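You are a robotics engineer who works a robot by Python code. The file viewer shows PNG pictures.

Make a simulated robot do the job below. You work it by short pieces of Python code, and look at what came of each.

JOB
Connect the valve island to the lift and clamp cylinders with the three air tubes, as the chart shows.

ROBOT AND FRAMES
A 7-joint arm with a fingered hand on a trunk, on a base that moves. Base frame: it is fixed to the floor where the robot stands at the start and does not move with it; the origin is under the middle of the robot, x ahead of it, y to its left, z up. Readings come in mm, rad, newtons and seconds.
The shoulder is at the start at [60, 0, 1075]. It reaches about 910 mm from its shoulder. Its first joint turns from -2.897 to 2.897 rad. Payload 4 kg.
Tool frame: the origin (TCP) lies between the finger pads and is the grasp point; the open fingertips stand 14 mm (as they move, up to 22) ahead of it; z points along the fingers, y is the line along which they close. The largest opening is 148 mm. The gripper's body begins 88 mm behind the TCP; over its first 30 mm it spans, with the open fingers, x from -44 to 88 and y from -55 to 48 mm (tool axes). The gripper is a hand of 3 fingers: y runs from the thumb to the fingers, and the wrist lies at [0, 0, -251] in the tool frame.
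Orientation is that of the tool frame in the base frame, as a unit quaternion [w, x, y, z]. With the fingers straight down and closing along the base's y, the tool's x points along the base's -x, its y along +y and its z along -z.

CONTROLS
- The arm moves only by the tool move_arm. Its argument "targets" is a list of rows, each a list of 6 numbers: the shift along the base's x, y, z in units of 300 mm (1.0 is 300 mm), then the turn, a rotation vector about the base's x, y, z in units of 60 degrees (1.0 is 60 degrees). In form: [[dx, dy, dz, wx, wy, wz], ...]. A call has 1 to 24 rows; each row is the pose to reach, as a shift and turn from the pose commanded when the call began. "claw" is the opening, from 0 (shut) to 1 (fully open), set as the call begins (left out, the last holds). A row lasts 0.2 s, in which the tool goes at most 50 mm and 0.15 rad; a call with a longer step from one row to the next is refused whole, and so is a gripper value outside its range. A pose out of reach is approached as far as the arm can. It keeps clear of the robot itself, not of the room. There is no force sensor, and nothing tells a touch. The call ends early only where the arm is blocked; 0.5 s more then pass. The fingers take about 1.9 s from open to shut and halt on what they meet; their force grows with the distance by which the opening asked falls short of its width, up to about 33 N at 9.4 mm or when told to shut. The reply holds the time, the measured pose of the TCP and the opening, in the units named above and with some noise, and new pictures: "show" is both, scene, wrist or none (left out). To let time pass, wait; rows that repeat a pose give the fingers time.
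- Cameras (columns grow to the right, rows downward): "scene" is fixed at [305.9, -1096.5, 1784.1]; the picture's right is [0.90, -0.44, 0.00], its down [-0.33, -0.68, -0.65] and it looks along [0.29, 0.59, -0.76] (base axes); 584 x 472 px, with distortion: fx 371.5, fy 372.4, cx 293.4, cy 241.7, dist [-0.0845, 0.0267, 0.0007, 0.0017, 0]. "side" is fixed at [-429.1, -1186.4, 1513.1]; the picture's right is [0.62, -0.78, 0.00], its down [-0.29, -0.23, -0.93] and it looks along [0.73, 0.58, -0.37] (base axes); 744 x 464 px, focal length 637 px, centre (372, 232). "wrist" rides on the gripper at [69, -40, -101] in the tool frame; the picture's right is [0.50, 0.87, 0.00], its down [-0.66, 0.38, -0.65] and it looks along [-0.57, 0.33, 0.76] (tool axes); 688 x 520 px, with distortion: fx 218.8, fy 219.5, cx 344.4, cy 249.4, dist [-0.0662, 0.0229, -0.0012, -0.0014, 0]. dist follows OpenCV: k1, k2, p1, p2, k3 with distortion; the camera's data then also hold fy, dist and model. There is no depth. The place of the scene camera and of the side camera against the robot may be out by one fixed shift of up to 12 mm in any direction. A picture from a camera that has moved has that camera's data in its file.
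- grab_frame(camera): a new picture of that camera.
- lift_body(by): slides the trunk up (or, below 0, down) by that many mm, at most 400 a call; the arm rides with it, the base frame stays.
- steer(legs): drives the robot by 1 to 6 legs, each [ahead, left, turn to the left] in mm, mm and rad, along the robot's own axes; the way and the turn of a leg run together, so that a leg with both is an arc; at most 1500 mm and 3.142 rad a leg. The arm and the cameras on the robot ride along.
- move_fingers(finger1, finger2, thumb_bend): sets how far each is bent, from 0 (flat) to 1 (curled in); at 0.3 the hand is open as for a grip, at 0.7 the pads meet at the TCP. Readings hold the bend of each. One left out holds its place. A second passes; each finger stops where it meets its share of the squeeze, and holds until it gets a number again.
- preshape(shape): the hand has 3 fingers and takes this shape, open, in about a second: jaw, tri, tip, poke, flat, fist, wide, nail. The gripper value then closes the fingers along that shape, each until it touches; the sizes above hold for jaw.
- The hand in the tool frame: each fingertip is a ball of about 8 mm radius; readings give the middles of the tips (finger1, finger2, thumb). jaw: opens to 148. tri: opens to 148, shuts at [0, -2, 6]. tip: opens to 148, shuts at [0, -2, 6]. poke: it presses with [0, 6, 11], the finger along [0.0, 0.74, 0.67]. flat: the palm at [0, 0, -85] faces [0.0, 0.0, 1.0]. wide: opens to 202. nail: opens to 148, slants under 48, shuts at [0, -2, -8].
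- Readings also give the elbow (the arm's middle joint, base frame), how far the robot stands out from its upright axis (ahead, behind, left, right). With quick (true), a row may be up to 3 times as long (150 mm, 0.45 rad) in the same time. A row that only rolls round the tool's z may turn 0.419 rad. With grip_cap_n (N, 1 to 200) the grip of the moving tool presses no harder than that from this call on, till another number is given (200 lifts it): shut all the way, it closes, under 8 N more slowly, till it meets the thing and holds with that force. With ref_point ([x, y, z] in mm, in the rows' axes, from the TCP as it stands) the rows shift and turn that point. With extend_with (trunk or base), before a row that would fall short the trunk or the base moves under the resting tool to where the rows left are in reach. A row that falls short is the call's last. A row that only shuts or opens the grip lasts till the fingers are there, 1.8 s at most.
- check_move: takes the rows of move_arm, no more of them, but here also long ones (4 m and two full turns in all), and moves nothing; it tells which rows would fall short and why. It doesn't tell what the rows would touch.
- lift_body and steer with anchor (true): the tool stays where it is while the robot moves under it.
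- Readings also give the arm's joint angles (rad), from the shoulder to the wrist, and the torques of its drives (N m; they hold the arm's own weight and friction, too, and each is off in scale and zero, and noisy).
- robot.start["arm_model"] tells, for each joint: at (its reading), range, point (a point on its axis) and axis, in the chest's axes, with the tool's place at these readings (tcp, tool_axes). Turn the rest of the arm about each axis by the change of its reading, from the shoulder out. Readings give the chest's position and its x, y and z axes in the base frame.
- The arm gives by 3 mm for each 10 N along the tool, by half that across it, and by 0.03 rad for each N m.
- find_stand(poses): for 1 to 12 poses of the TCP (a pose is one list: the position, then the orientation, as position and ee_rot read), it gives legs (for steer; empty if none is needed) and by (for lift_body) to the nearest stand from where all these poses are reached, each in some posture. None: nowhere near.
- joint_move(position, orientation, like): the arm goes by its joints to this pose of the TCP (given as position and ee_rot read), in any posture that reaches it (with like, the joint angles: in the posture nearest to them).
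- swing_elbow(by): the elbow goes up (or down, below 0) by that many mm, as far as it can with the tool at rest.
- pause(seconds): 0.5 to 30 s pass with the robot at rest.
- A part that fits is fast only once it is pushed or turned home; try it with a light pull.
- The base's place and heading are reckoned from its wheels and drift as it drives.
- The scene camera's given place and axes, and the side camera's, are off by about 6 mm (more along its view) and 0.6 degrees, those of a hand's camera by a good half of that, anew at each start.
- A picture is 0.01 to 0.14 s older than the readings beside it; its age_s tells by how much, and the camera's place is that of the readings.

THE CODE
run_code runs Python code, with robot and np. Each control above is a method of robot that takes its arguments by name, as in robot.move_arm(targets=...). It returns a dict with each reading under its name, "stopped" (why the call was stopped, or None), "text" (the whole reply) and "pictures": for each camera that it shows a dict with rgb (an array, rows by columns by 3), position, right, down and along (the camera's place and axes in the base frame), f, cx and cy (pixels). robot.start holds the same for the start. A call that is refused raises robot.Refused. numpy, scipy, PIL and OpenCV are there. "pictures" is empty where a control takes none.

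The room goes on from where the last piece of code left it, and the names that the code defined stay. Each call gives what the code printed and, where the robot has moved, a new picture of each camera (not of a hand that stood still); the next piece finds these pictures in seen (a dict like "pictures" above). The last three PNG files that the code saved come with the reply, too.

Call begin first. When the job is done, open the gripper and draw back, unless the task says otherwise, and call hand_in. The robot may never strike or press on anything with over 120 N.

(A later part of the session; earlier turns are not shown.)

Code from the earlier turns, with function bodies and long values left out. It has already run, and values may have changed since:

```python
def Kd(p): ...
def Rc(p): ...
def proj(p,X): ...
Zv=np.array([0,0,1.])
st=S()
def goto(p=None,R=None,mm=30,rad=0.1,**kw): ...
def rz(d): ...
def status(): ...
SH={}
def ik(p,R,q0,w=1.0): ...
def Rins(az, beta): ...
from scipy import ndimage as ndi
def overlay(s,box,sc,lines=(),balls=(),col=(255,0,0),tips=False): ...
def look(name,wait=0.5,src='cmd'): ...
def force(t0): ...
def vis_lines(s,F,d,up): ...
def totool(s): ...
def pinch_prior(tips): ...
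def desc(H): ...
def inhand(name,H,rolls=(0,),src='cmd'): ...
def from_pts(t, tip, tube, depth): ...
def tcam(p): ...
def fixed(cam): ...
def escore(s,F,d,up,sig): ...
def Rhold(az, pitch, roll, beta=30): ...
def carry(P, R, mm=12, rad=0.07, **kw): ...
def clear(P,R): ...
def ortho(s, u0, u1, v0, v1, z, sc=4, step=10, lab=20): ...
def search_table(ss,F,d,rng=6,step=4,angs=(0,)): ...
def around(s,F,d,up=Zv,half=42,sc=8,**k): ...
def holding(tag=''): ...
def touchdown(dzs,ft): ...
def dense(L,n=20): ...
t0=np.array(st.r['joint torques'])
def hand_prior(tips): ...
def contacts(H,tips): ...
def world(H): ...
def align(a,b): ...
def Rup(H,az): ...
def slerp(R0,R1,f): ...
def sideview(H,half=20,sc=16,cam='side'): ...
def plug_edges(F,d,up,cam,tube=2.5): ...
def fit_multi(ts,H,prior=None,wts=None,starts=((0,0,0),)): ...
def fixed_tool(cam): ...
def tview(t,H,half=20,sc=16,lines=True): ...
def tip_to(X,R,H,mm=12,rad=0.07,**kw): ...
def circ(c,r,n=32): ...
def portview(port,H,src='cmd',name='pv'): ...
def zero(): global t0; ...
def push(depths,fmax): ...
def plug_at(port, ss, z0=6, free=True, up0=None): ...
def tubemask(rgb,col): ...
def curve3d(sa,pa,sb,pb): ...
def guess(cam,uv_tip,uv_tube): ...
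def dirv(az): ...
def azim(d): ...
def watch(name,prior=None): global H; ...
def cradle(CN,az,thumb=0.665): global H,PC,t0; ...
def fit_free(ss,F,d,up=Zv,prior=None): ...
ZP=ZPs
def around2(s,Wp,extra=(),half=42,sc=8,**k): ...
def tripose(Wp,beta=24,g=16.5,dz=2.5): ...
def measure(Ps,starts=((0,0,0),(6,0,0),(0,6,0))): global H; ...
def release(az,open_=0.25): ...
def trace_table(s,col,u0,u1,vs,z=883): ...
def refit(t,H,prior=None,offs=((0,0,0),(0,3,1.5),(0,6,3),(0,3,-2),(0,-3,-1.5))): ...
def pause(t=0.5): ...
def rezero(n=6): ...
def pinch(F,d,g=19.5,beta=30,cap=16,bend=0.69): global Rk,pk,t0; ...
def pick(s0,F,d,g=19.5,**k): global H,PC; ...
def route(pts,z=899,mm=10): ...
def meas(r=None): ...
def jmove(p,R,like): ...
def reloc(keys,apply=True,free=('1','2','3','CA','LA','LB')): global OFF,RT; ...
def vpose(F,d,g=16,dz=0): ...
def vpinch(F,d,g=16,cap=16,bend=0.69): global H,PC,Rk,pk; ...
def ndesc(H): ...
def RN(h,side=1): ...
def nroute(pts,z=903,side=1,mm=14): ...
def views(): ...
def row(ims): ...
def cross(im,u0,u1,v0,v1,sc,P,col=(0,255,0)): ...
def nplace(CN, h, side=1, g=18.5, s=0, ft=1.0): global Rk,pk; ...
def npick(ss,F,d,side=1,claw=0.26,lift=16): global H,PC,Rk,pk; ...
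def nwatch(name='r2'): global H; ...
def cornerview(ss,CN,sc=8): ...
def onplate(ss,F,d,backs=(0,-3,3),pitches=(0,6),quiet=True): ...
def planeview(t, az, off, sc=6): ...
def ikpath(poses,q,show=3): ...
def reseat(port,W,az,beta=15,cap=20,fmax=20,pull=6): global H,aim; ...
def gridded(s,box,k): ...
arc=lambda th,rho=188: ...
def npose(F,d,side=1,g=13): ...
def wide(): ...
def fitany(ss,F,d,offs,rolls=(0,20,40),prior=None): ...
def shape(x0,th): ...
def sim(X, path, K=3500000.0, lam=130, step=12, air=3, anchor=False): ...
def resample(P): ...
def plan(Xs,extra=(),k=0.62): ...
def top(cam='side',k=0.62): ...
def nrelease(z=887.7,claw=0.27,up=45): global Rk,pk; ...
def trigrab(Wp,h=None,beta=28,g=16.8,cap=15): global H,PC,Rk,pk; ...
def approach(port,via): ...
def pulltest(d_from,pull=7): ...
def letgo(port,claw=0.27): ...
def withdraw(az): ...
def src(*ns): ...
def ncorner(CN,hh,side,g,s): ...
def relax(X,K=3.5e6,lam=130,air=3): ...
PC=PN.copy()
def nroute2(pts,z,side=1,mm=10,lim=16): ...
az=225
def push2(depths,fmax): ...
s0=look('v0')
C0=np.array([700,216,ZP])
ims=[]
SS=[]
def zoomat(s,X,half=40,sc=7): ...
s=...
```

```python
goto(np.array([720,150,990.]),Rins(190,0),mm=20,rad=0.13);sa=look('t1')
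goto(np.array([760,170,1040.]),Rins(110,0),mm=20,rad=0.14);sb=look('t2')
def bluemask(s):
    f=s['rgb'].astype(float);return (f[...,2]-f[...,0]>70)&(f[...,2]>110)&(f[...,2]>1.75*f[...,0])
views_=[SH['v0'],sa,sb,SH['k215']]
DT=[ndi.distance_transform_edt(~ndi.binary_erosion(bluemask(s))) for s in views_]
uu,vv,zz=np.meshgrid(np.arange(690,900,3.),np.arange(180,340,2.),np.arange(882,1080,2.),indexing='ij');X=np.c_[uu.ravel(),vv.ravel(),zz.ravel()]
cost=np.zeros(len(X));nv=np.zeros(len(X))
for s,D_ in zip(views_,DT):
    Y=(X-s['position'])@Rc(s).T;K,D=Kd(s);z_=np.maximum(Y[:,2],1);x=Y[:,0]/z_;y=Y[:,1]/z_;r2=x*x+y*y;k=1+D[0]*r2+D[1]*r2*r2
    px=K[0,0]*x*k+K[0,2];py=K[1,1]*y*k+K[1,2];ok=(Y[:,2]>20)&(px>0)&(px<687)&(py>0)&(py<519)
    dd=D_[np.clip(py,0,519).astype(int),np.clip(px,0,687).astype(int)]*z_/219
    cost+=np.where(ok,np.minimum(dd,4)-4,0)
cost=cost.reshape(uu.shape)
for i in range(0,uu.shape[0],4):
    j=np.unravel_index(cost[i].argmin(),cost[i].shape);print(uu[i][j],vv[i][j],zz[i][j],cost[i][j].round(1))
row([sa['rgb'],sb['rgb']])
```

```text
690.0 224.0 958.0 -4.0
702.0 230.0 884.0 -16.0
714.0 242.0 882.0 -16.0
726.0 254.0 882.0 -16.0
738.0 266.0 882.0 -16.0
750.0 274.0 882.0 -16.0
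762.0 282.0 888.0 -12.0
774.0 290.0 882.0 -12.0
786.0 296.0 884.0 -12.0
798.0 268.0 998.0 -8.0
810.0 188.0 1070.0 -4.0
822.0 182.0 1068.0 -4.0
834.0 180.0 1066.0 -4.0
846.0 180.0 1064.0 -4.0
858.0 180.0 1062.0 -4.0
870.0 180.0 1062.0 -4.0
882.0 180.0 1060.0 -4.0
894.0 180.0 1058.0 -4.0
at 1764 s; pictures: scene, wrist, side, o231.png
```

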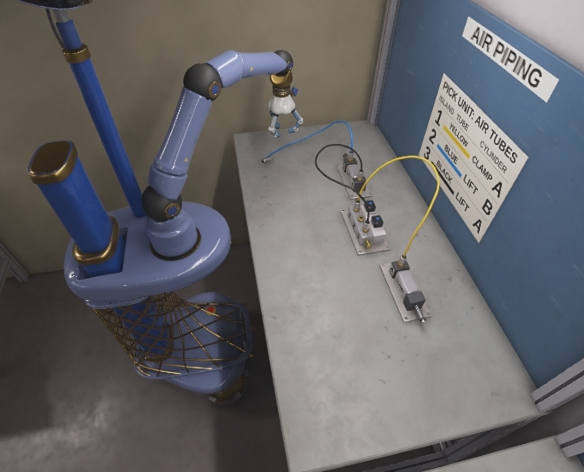

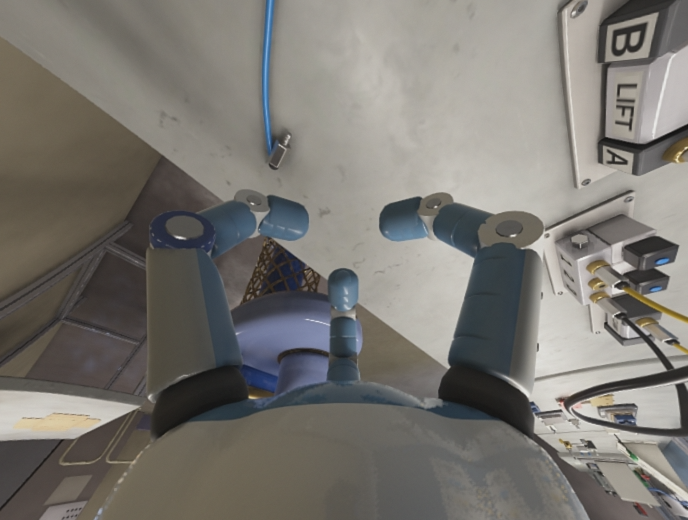

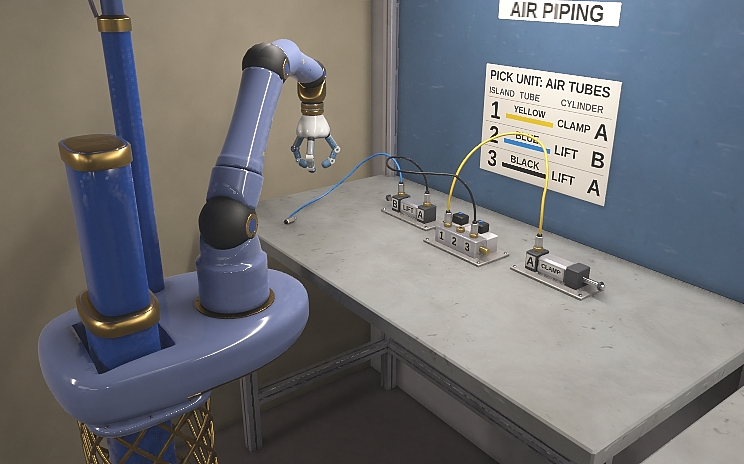

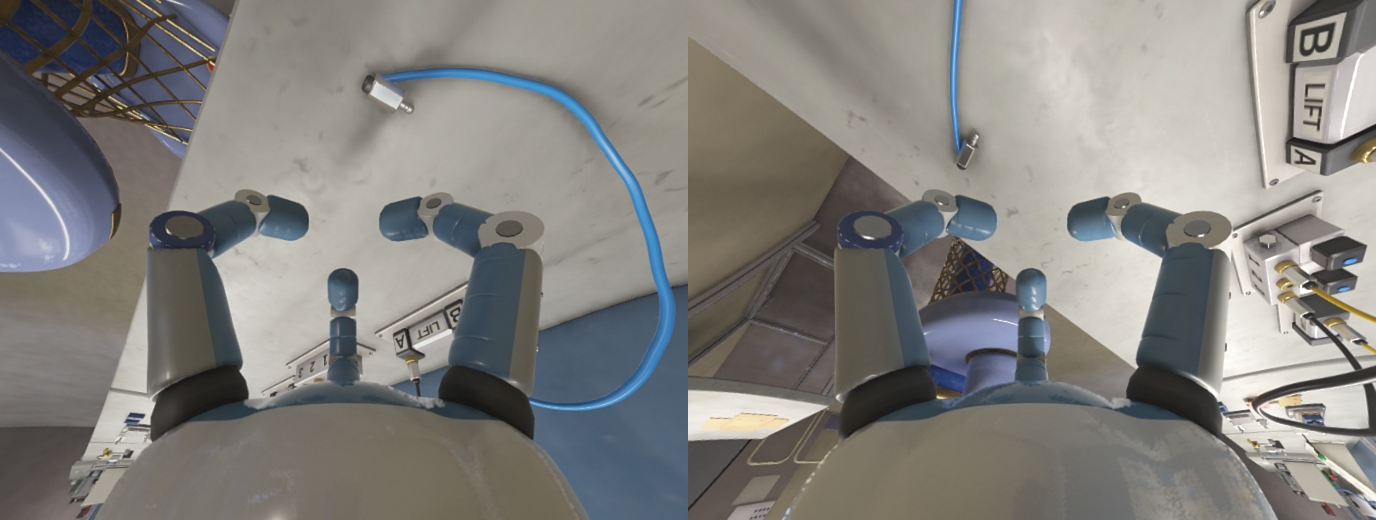

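```python
F,d=search_table([SH['v0'],SH['k150'],SH['k215']],np.array([716.5,220,ZP]),dirv(14),rng=3,angs=(0,))
Hg=F-d*30;print('hinge',Hg.round(1))
st.r=robot.preshape(shape='tri');goto(claw=0.41,grip_cap_n=5);pause(1.0);tp=np.array(st.r['fingertips']);print(tp)
a0=azim(d)+18.5
R=Rins(a0+120,0);r1=np.hypot(*tp[0][:2]);tip0=Hg+dirv(a0)*43
pc=np.r_[(tip0-R@tp[0])[:2],896.5];print(pc,tip0)
goto(pc+[0,0,60],R,mm=20,rad=0.13);goto(pc+[0,0,18],mm=10);s=look('u0')
tw=[st.p+st.R@t_ for t_ in tp];tb=[(np.r_[t_[:2],890.5],8) for t_ in tw]
row([overlay(s,(240,90,480,330),4,vis_lines(s,F,d,Zv),balls=tb)])
```

```text
score 8.5 [716.3 221.9 887.7] az 17.1
hinge [687.6 213.1 887.7]
[[ 33.   18.    6.1]
 [-33.1  19.6   5.5]
 [ -0.5 -37.5   5.4]]
[692.52102126 215.46766908 896.5       ] [722.53410252 238.09983542 887.7       ]
at 1772 s; pictures: scene, wrist, side, o232.png
```

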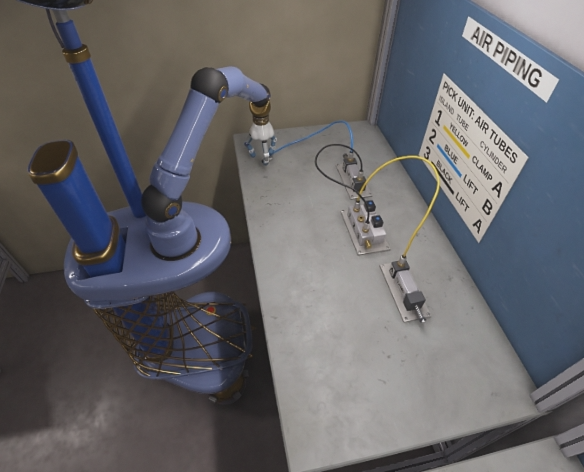

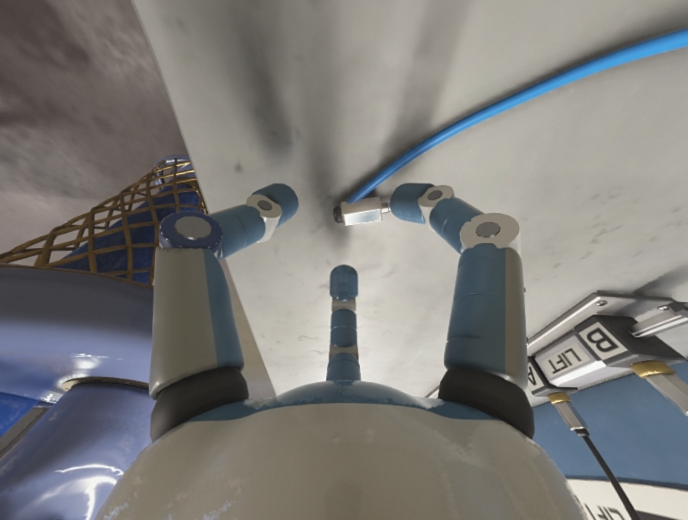

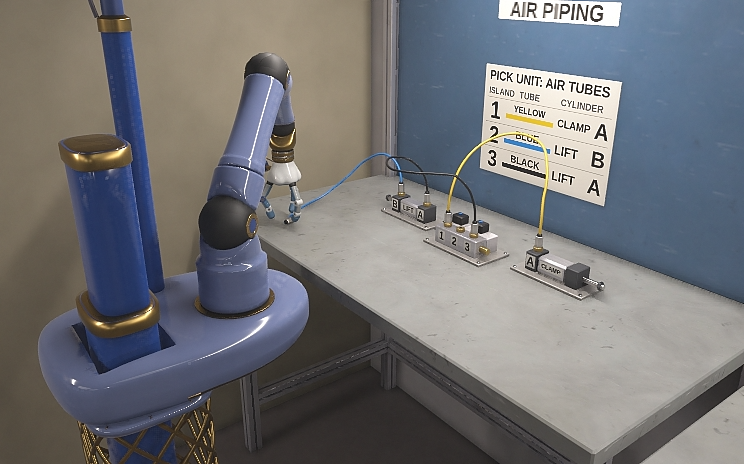

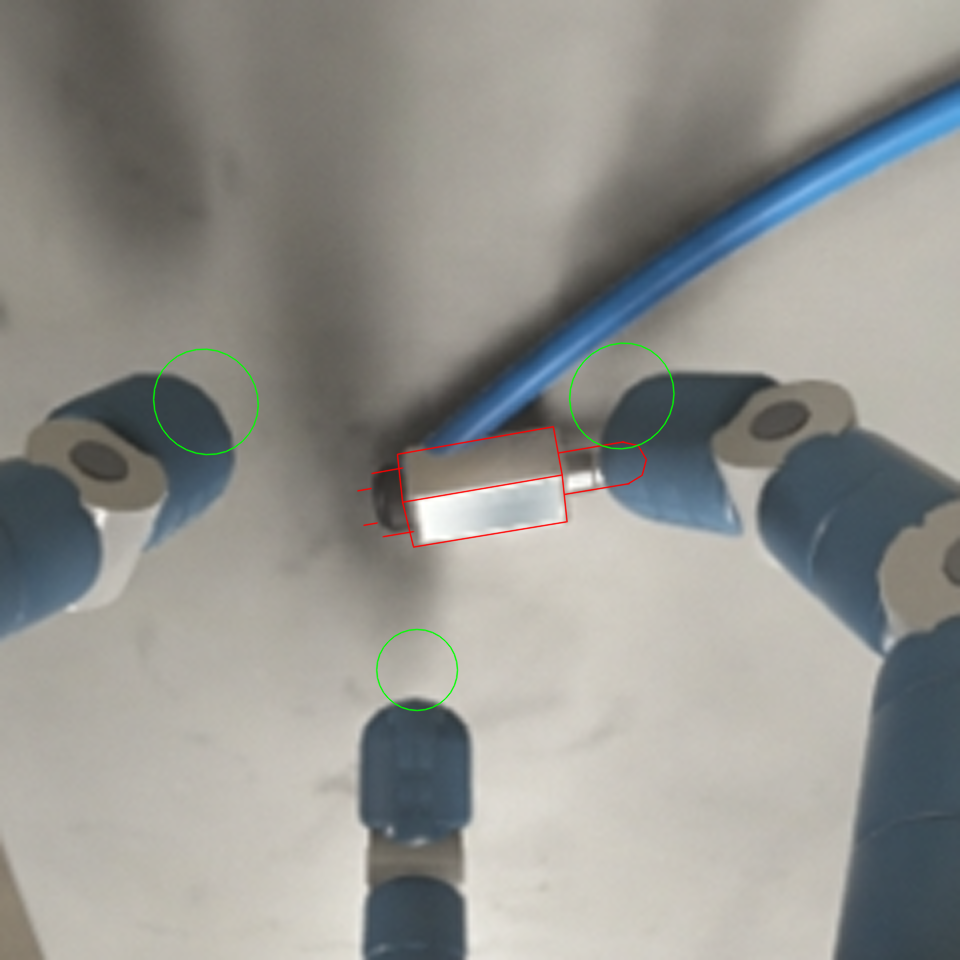

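```python
goto(pc+[0,0,6],mm=5);zero();goto(pc,mm=2);pause();print(force(t0).round(1))
ims=[];R0=st.R.copy();c0=np.r_[Hg[:2],pc[2]]
def otop(s,C,half=50,sc=5): return ortho(s,C[0]-half,C[0]+half,C[1]-half,C[1]+half,ZP,sc)
for a in (-15,-35,-55):
    goto(c0+rz(a)@(pc-c0),rz(a)@R0,mm=4,rad=0.05);s=look('u1');print(a,force(t0).round(1));ims.append(otop(s,Hg+[15,5,0],60))
row(ims)
```

```text
[ 0.1 -0.   0.1]
-15 [-0.1  0.2 -0.1]
-35 [-0.4  0.2  0.2]
-55 [-0.8  0.3  0.5]
at 1782 s; pictures: scene, wrist, side, o233.png
```

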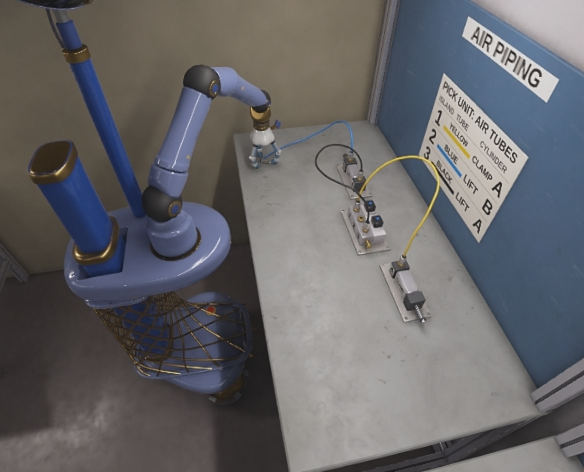

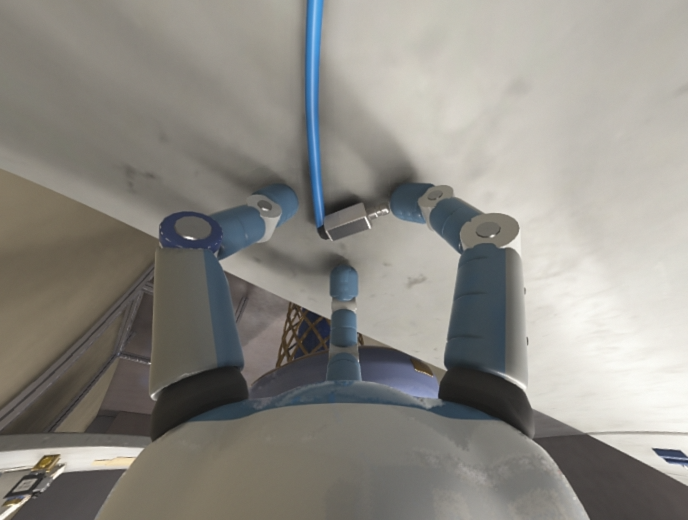

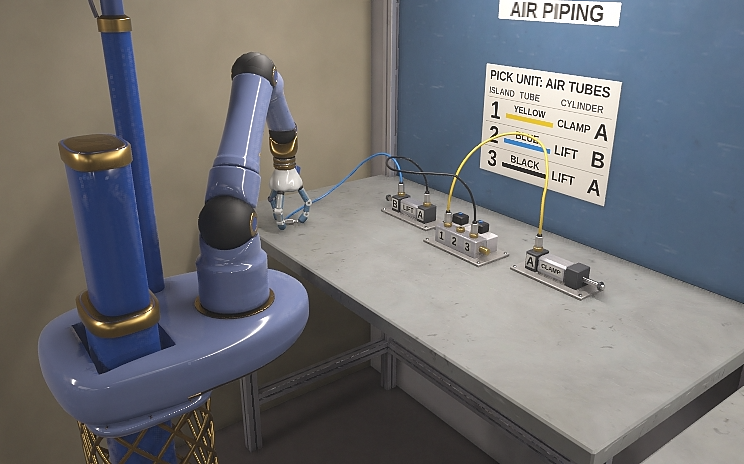

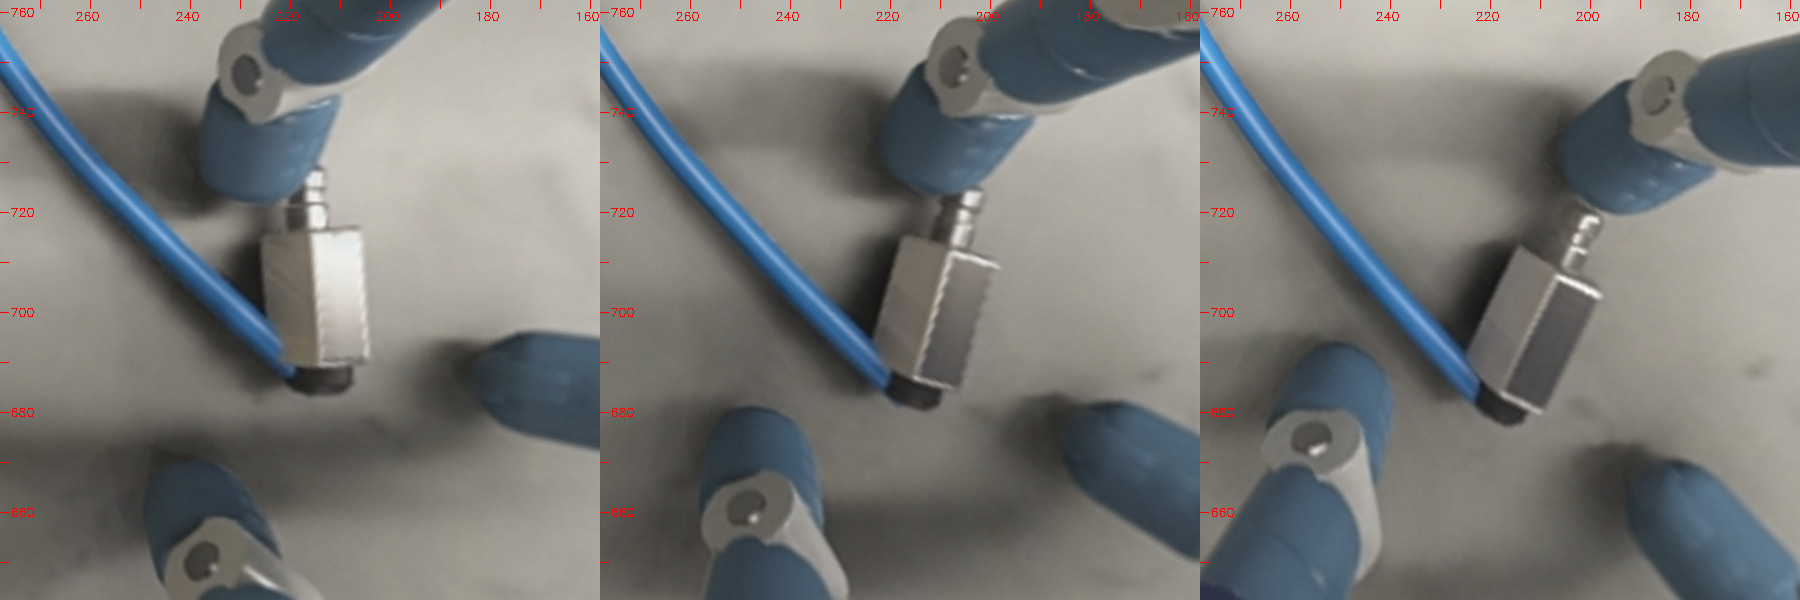

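```python
goto(st.p+[0,0,22],mm=8);s=look('u2')
F,d=search_table([s,SH['u1']],np.array([706.5,205,ZP]),dirv(-26),rng=4,angs=(-5,0,5));Hg=F-d*30;hd=azim(d)
R=st.R.copy();tp=np.array(st.r['fingertips'])
def tipat(X,z): return np.r_[(np.array(X)-R@tp[0])[:2],z]
T0=Hg+d*34+dirv(hd+90)*15.5
goto(tipat(T0,918),mm=8);goto(tipat(T0,896.5),mm=5)
ims=[]
for a in (-20,-40,-60,-75):
    goto(tipat(Hg+rz(a)@(T0-Hg)*(1-0.0015*abs(a)),896.5),mm=4)
    if a in(-40,-75): s=look('u1');ims.append(otop(s,Hg+[5,0,0],60))
goto(st.p+[0,0,30],mm=8);s=look('u2');ims.append(otop(s,Hg+[5,0,0],60))
row(ims)
```

```text
score 9.5 [709.  205.8 887.7] az -26.7
at 1793 s; pictures: scene, wrist, side, o234.png
```

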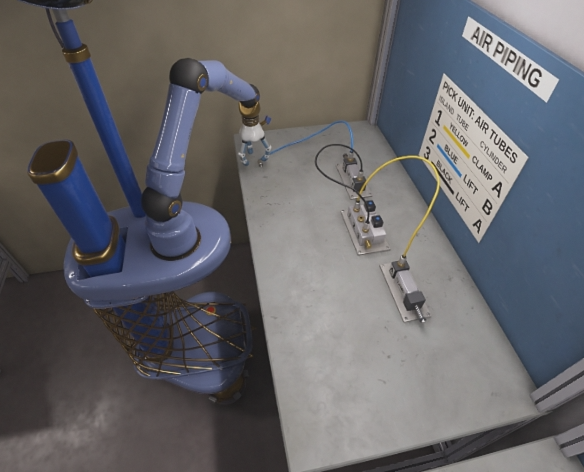

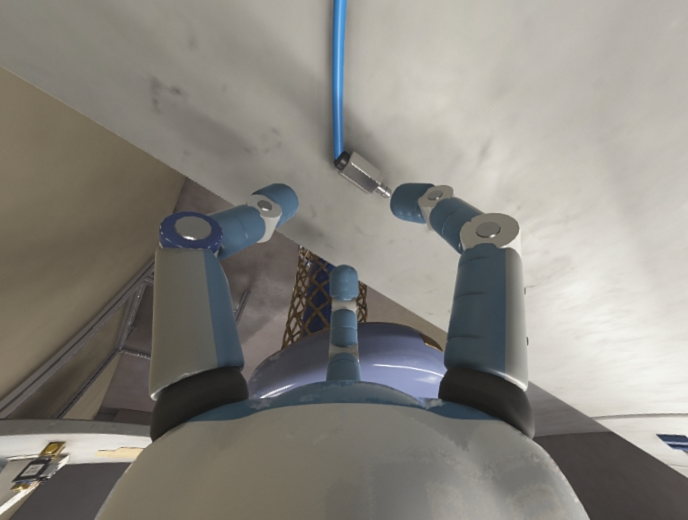

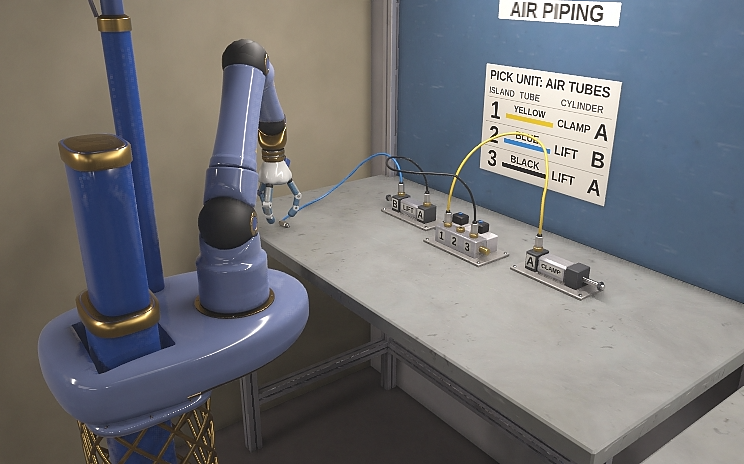

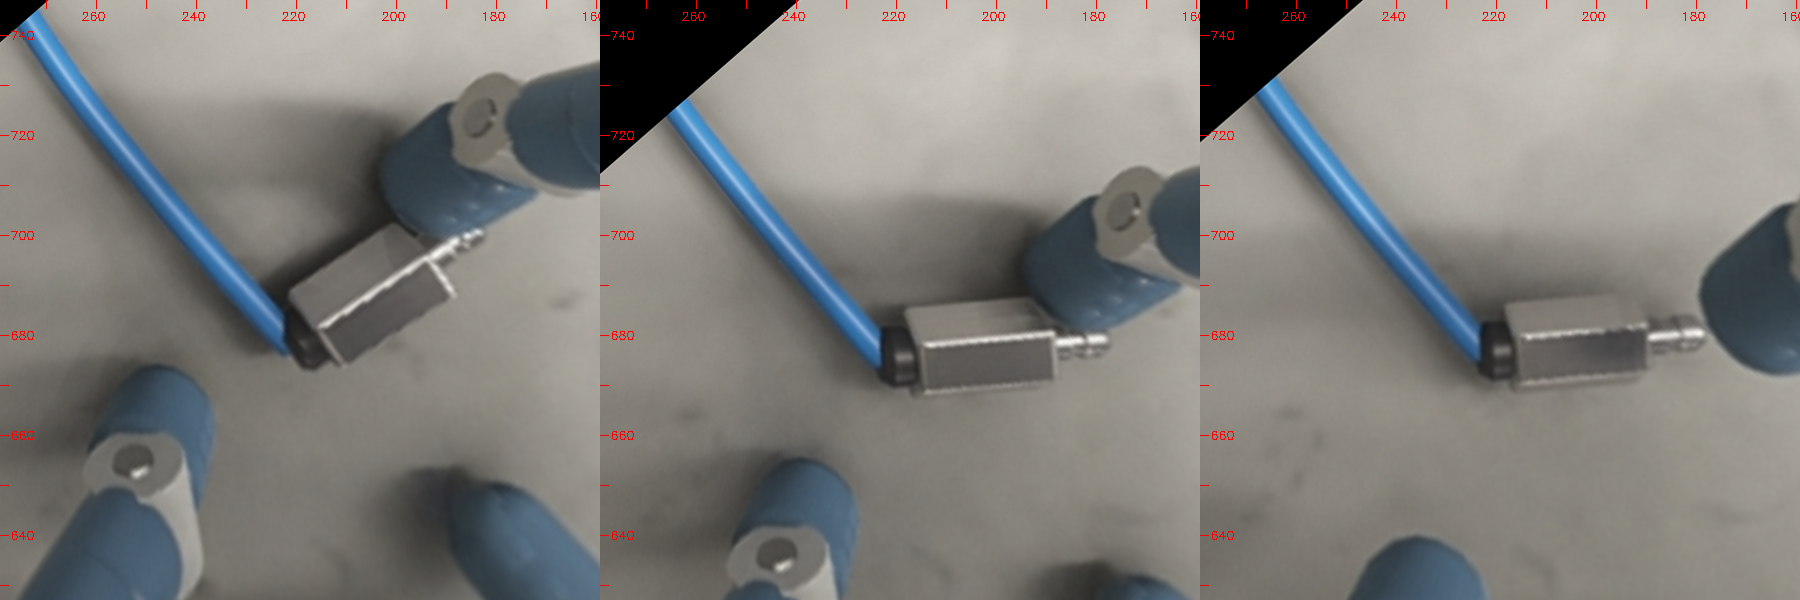

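```python
F,d=search_table([s,SH['u1']],np.array([678,189.5,ZP]),dirv(-86),rng=4,angs=(-5,0,5));Hg=F-d*30;hd=azim(d)
T0=Hg+d*34+dirv(hd+90)*15.5
R=Rins(80,0)
print(ik(tipat(T0,896.5),R,np.array(st.r['joint angles']),0.5))
goto(tipat(T0,925),R,mm=8);goto(tipat(T0,896.5),mm=5)
ims=[]
for a in (-20,-40,-55,-68):
    goto(tipat(Hg+rz(a)@(T0-Hg)*(1-0.0015*abs(a)),896.5),mm=4)
    if a in(-40,-68): s=look('u1');ims.append(otop(s,Hg+[5,0,0],60))
goto(st.p+[0,0,30],mm=8);goto(st.p+[25,10,10],Rins(120,0),mm=10);s=look('u2');ims.append(otop(s,Hg+[5,0,0],60))
row(ims)
```

```text
score 8.6 [679.6 192.2 887.7] az -83.3
(array([-0.83265034,  0.59683014,  0.08419452,  1.71257197, -0.06370592,
        0.83470792,  2.68364404]), np.float64(0.00016335156432177993))
at 1804 s; pictures: scene, wrist, side, o235.png
```

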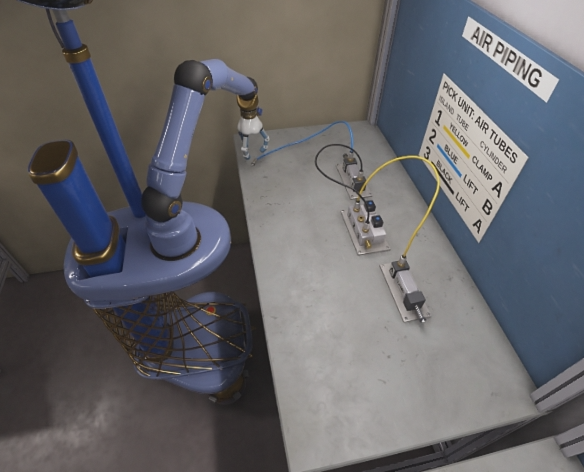

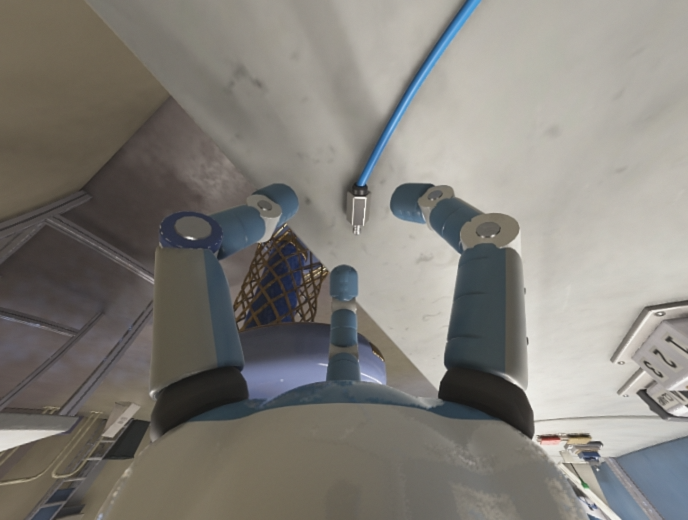

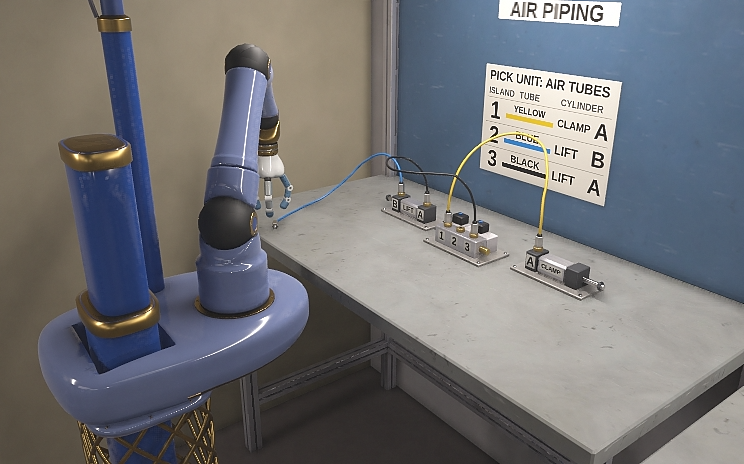

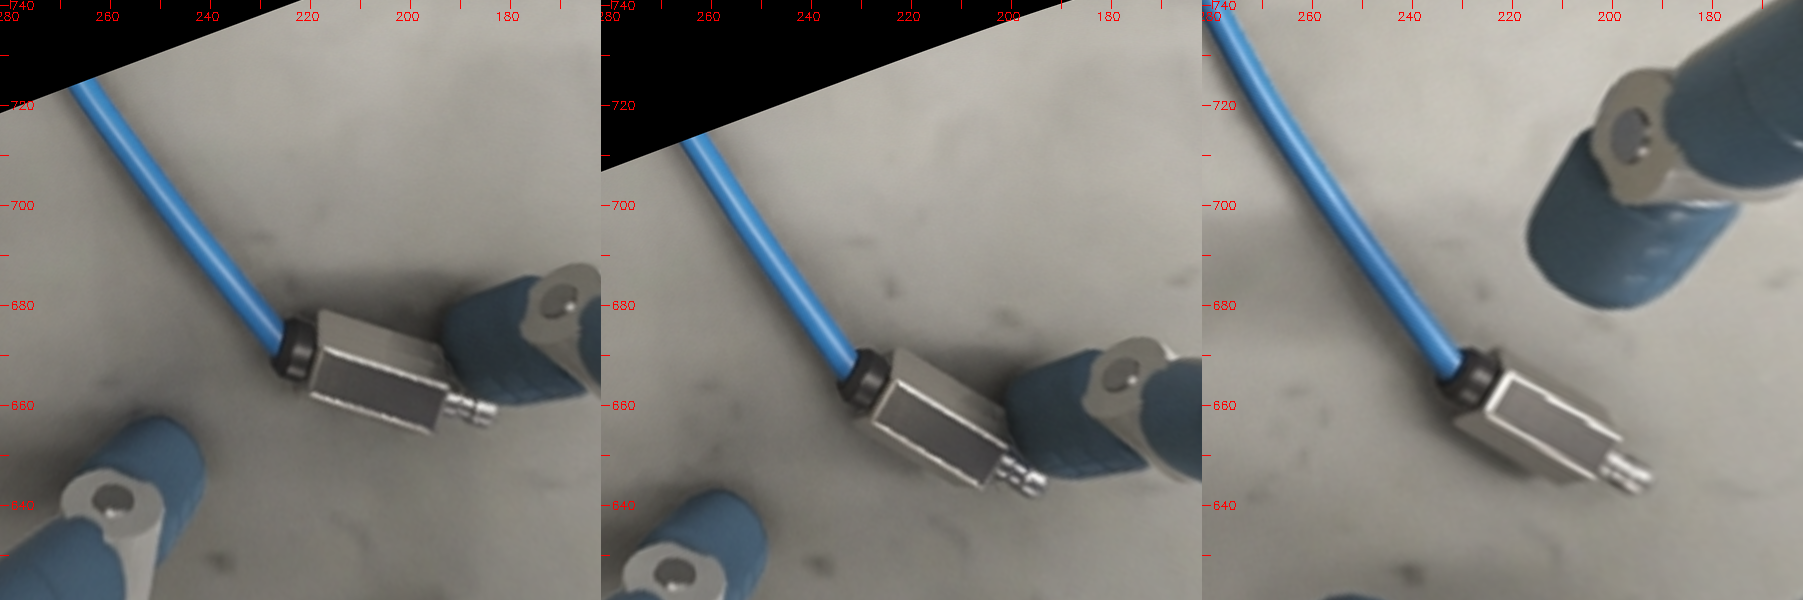

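```python
F,d=search_table([s],np.array([649,201,ZP]),dirv(-120),rng=4,angs=(-5,0,5))
goto(st.p+[0,0,45],mm=15);st.r=robot.preshape(shape='nail');goto(claw=0.3,grip_cap_n=5)
ims=npick([],F,d,1,claw=0.25,lift=12);row(ims)
P0=st.p+st.R@PC;h0=azim(st.R@np.array([-1.,0,0]));print(P0,h0);ims=[]
for dh in (-25,-55,10,35):
    carry(P0,RN(h0+dh,1),rad=0.08);s=look('u3');ims.append(ortho(s,P0[0]-30,P0[0]+110,P0[1]-40,P0[1]+100,P0[2]-2,3.3));print(st.r['opening'])
row(ims)
```

```text
score 9.8 [652.3 205.2 887.7] az -119.7
score 10.1 [651.3 204.8 887.7] az -119.9
1 [0.1 0.  0. ]; 0 [0.1 0.1 0. ]; -0.5 [ 0.1 -0.   0.2]; -1 [-0. -0.  0.]; -1.5 [0.7 0.2 2.4]; 
[-0.  -0.1  0.1] [[15.9, 8.3, -8.9], [-14.8, 9.7, -9.4], [0.6, -19.7, -8.0]] 23.3
9.9 F [-13.2  -6.7  -9.3] d [-0.99  -0.09   0.105] up [-0.1  -0.02 -0.99] 23.1 [[15.9, 8.3, -8.9], [-14.8, 9.7, -9.4], [0.6, -19.7, -8.0]]
[657.74047888 216.11177839 898.5       ] -119.8666915404354
23.2
23.2
23.2
23.2
at 1833 s; pictures: scene, wrist, side, o236.png, o237.png
```

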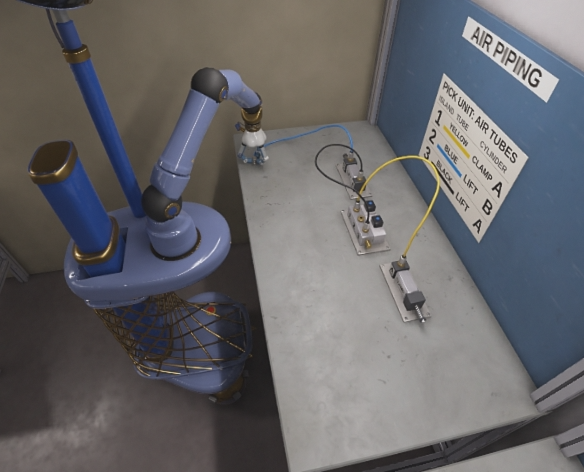

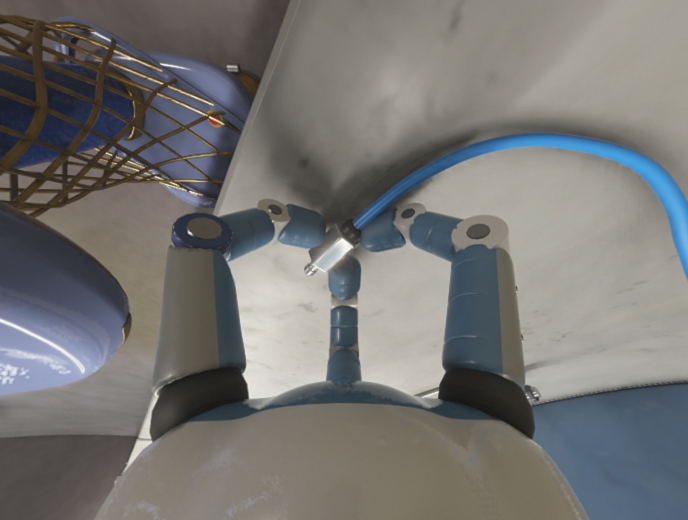

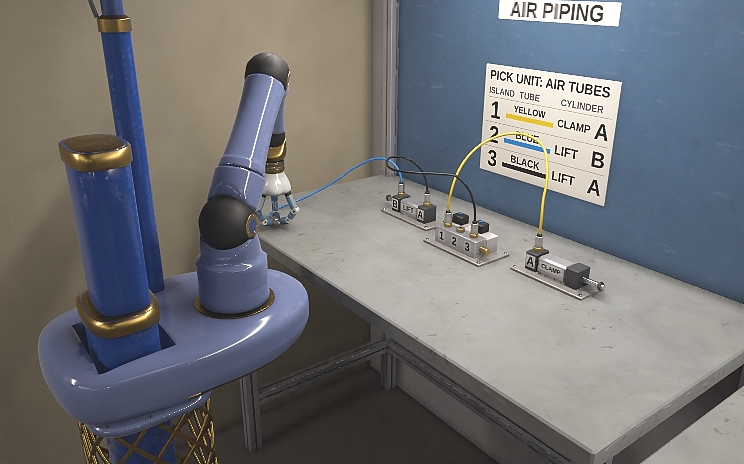

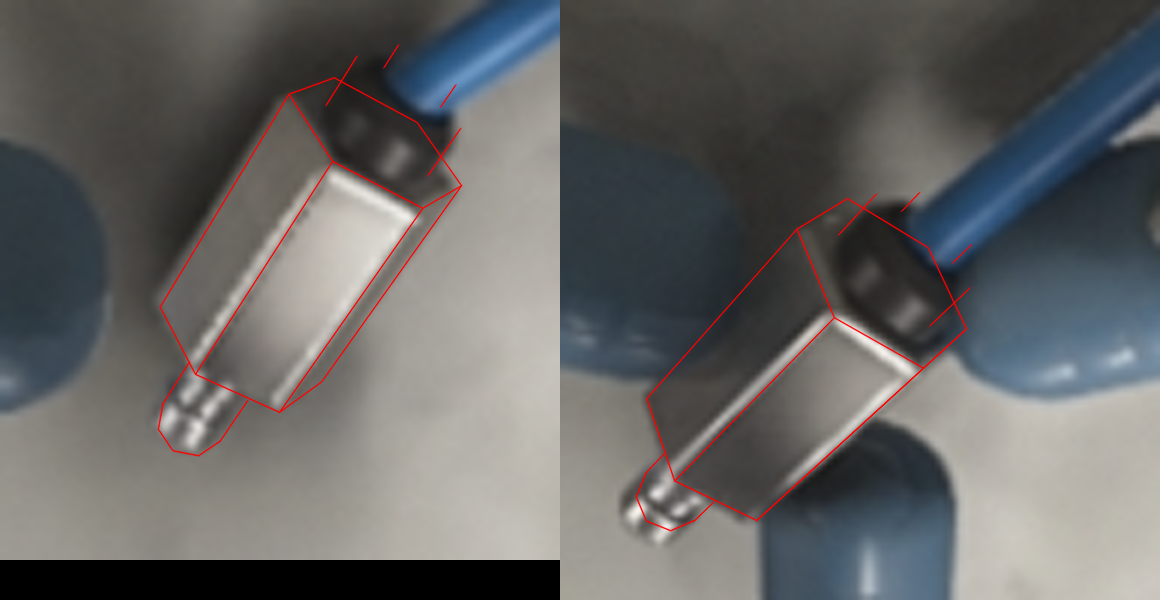

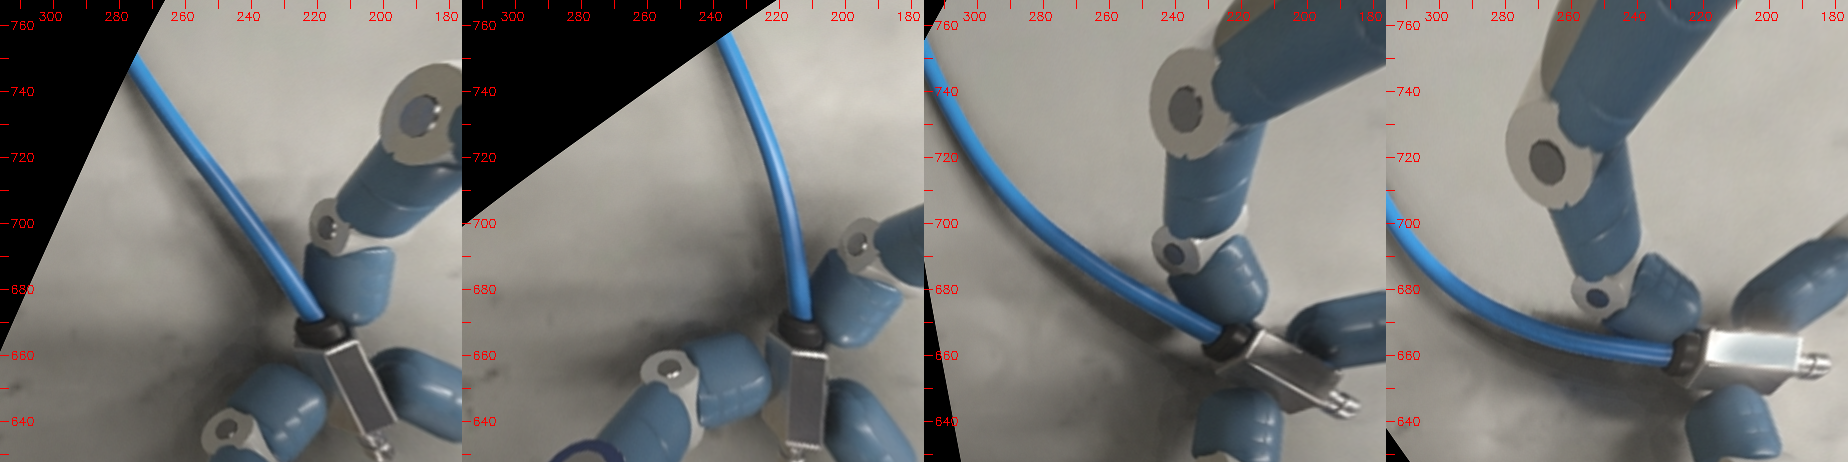

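```python
im=nwatch()
ok=nroute([(670,120,-100),(700,10,-95),(745,-70,-70)],z=900,side=1,mm=12)
im2=nwatch();row([im,im2]);row(wide())
```

```text
10.3 F [-14.7  -7.6  -9.6] d [-0.986 -0.166  0.006] up [ 0.   -0.05 -1.  ] 23.2 [[15.3, 10.5, -8.8], [-14.8, 9.7, -9.4], [0.6, -19.7, -8.0]]
(670, 120, -100) 23.2; (700, 10, -95) 23.2; (745, -70, -70) 23.2; 
10.5 F [-13.8  -7.7  -8.9] d [-0.986 -0.158  0.05 ] up [-0.05 -0.03 -1.  ] 23.2 [[15.2, 8.6, -8.6], [-14.4, 9.8, -9.9], [0.6, -19.7, -8.0]]
at 1841 s; pictures: scene, wrist, side, o238.png, o239.png
```

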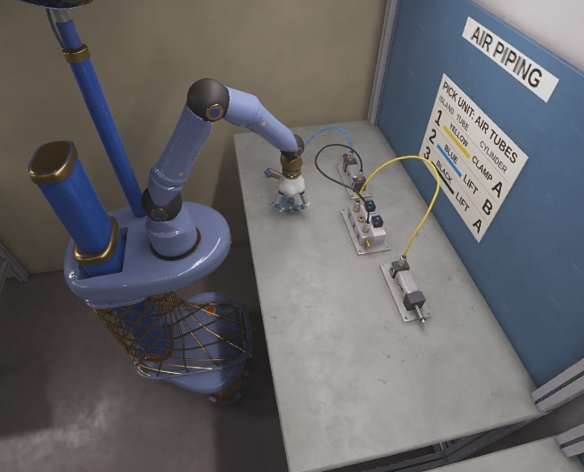

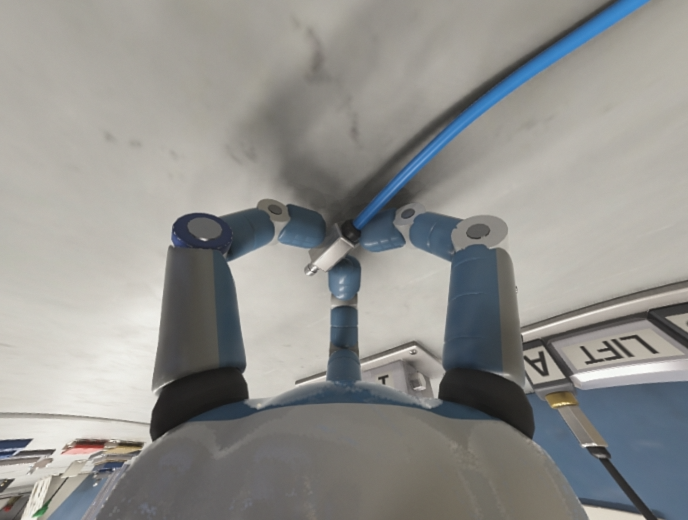

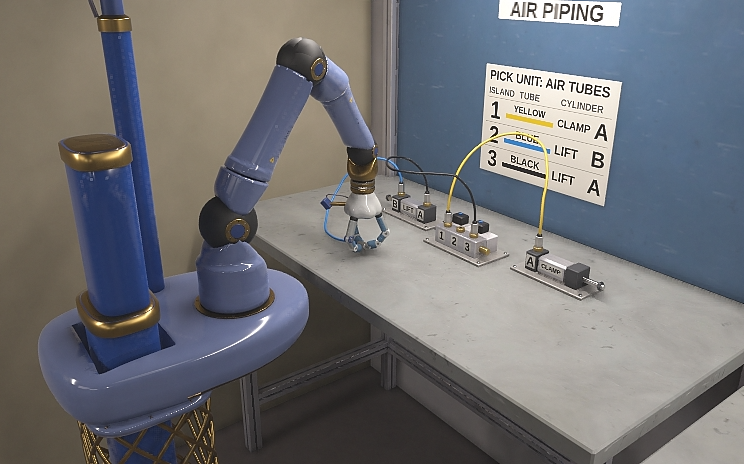

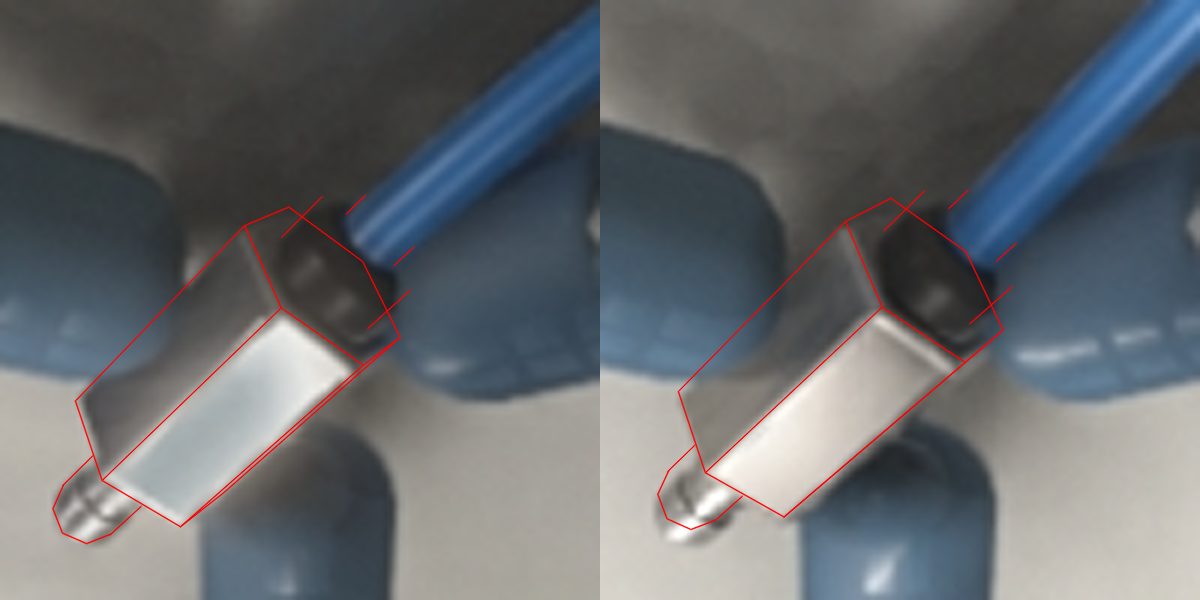

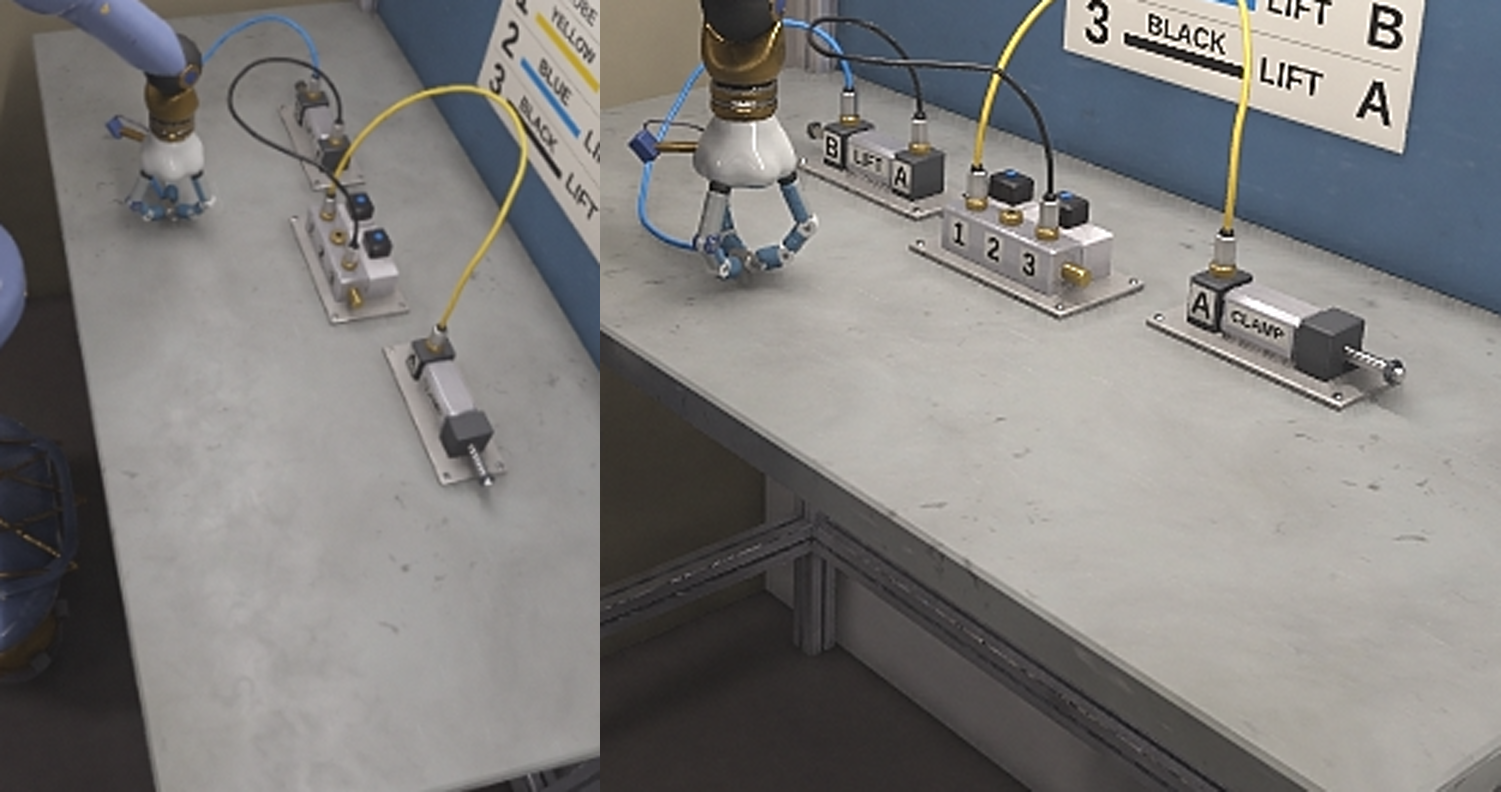

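```python
ok=nroute([(710,-130,-70),(730,-135,-35),(800,-110,-15),(865,-85,-25)],z=899,side=1,mm=11)
im=nwatch();ims=[im]
s=SH['r2'];ims.append(ortho(s,760,920,-140,20,890,3.7))
if ok:
    nrelease(claw=0.25,up=30);s=look('v0');ims.append(ortho(s,760,920,-140,20,ZP,3.7))
row(ims);row(wide())
```

```text
(710, -130, -70) 22.4; (730, -135, -35) 22.3; (800, -110, -15) 22.3; (865, -85, -25) 22.3; 
8.9 F [-13.8  -8.3  -9.8] d [-0.987 -0.16   0.012] up [-0.   -0.07 -1.  ] 22.7 [[15.2, 8.6, -8.6], [-14.2, 8.5, -9.9], [0.6, -19.7, -8.0]]
3 [-0.1  0.1  0.3]; 1.5 [-0.1  0.   0.1]; 0.5 [ 0.   0.  -0.2]; -0.5 [-0.   0.1  0.1]; -1.5 [0.1 0.1 1.1];
at 1860 s; pictures: scene, wrist, side, o240.png, o241.png
```

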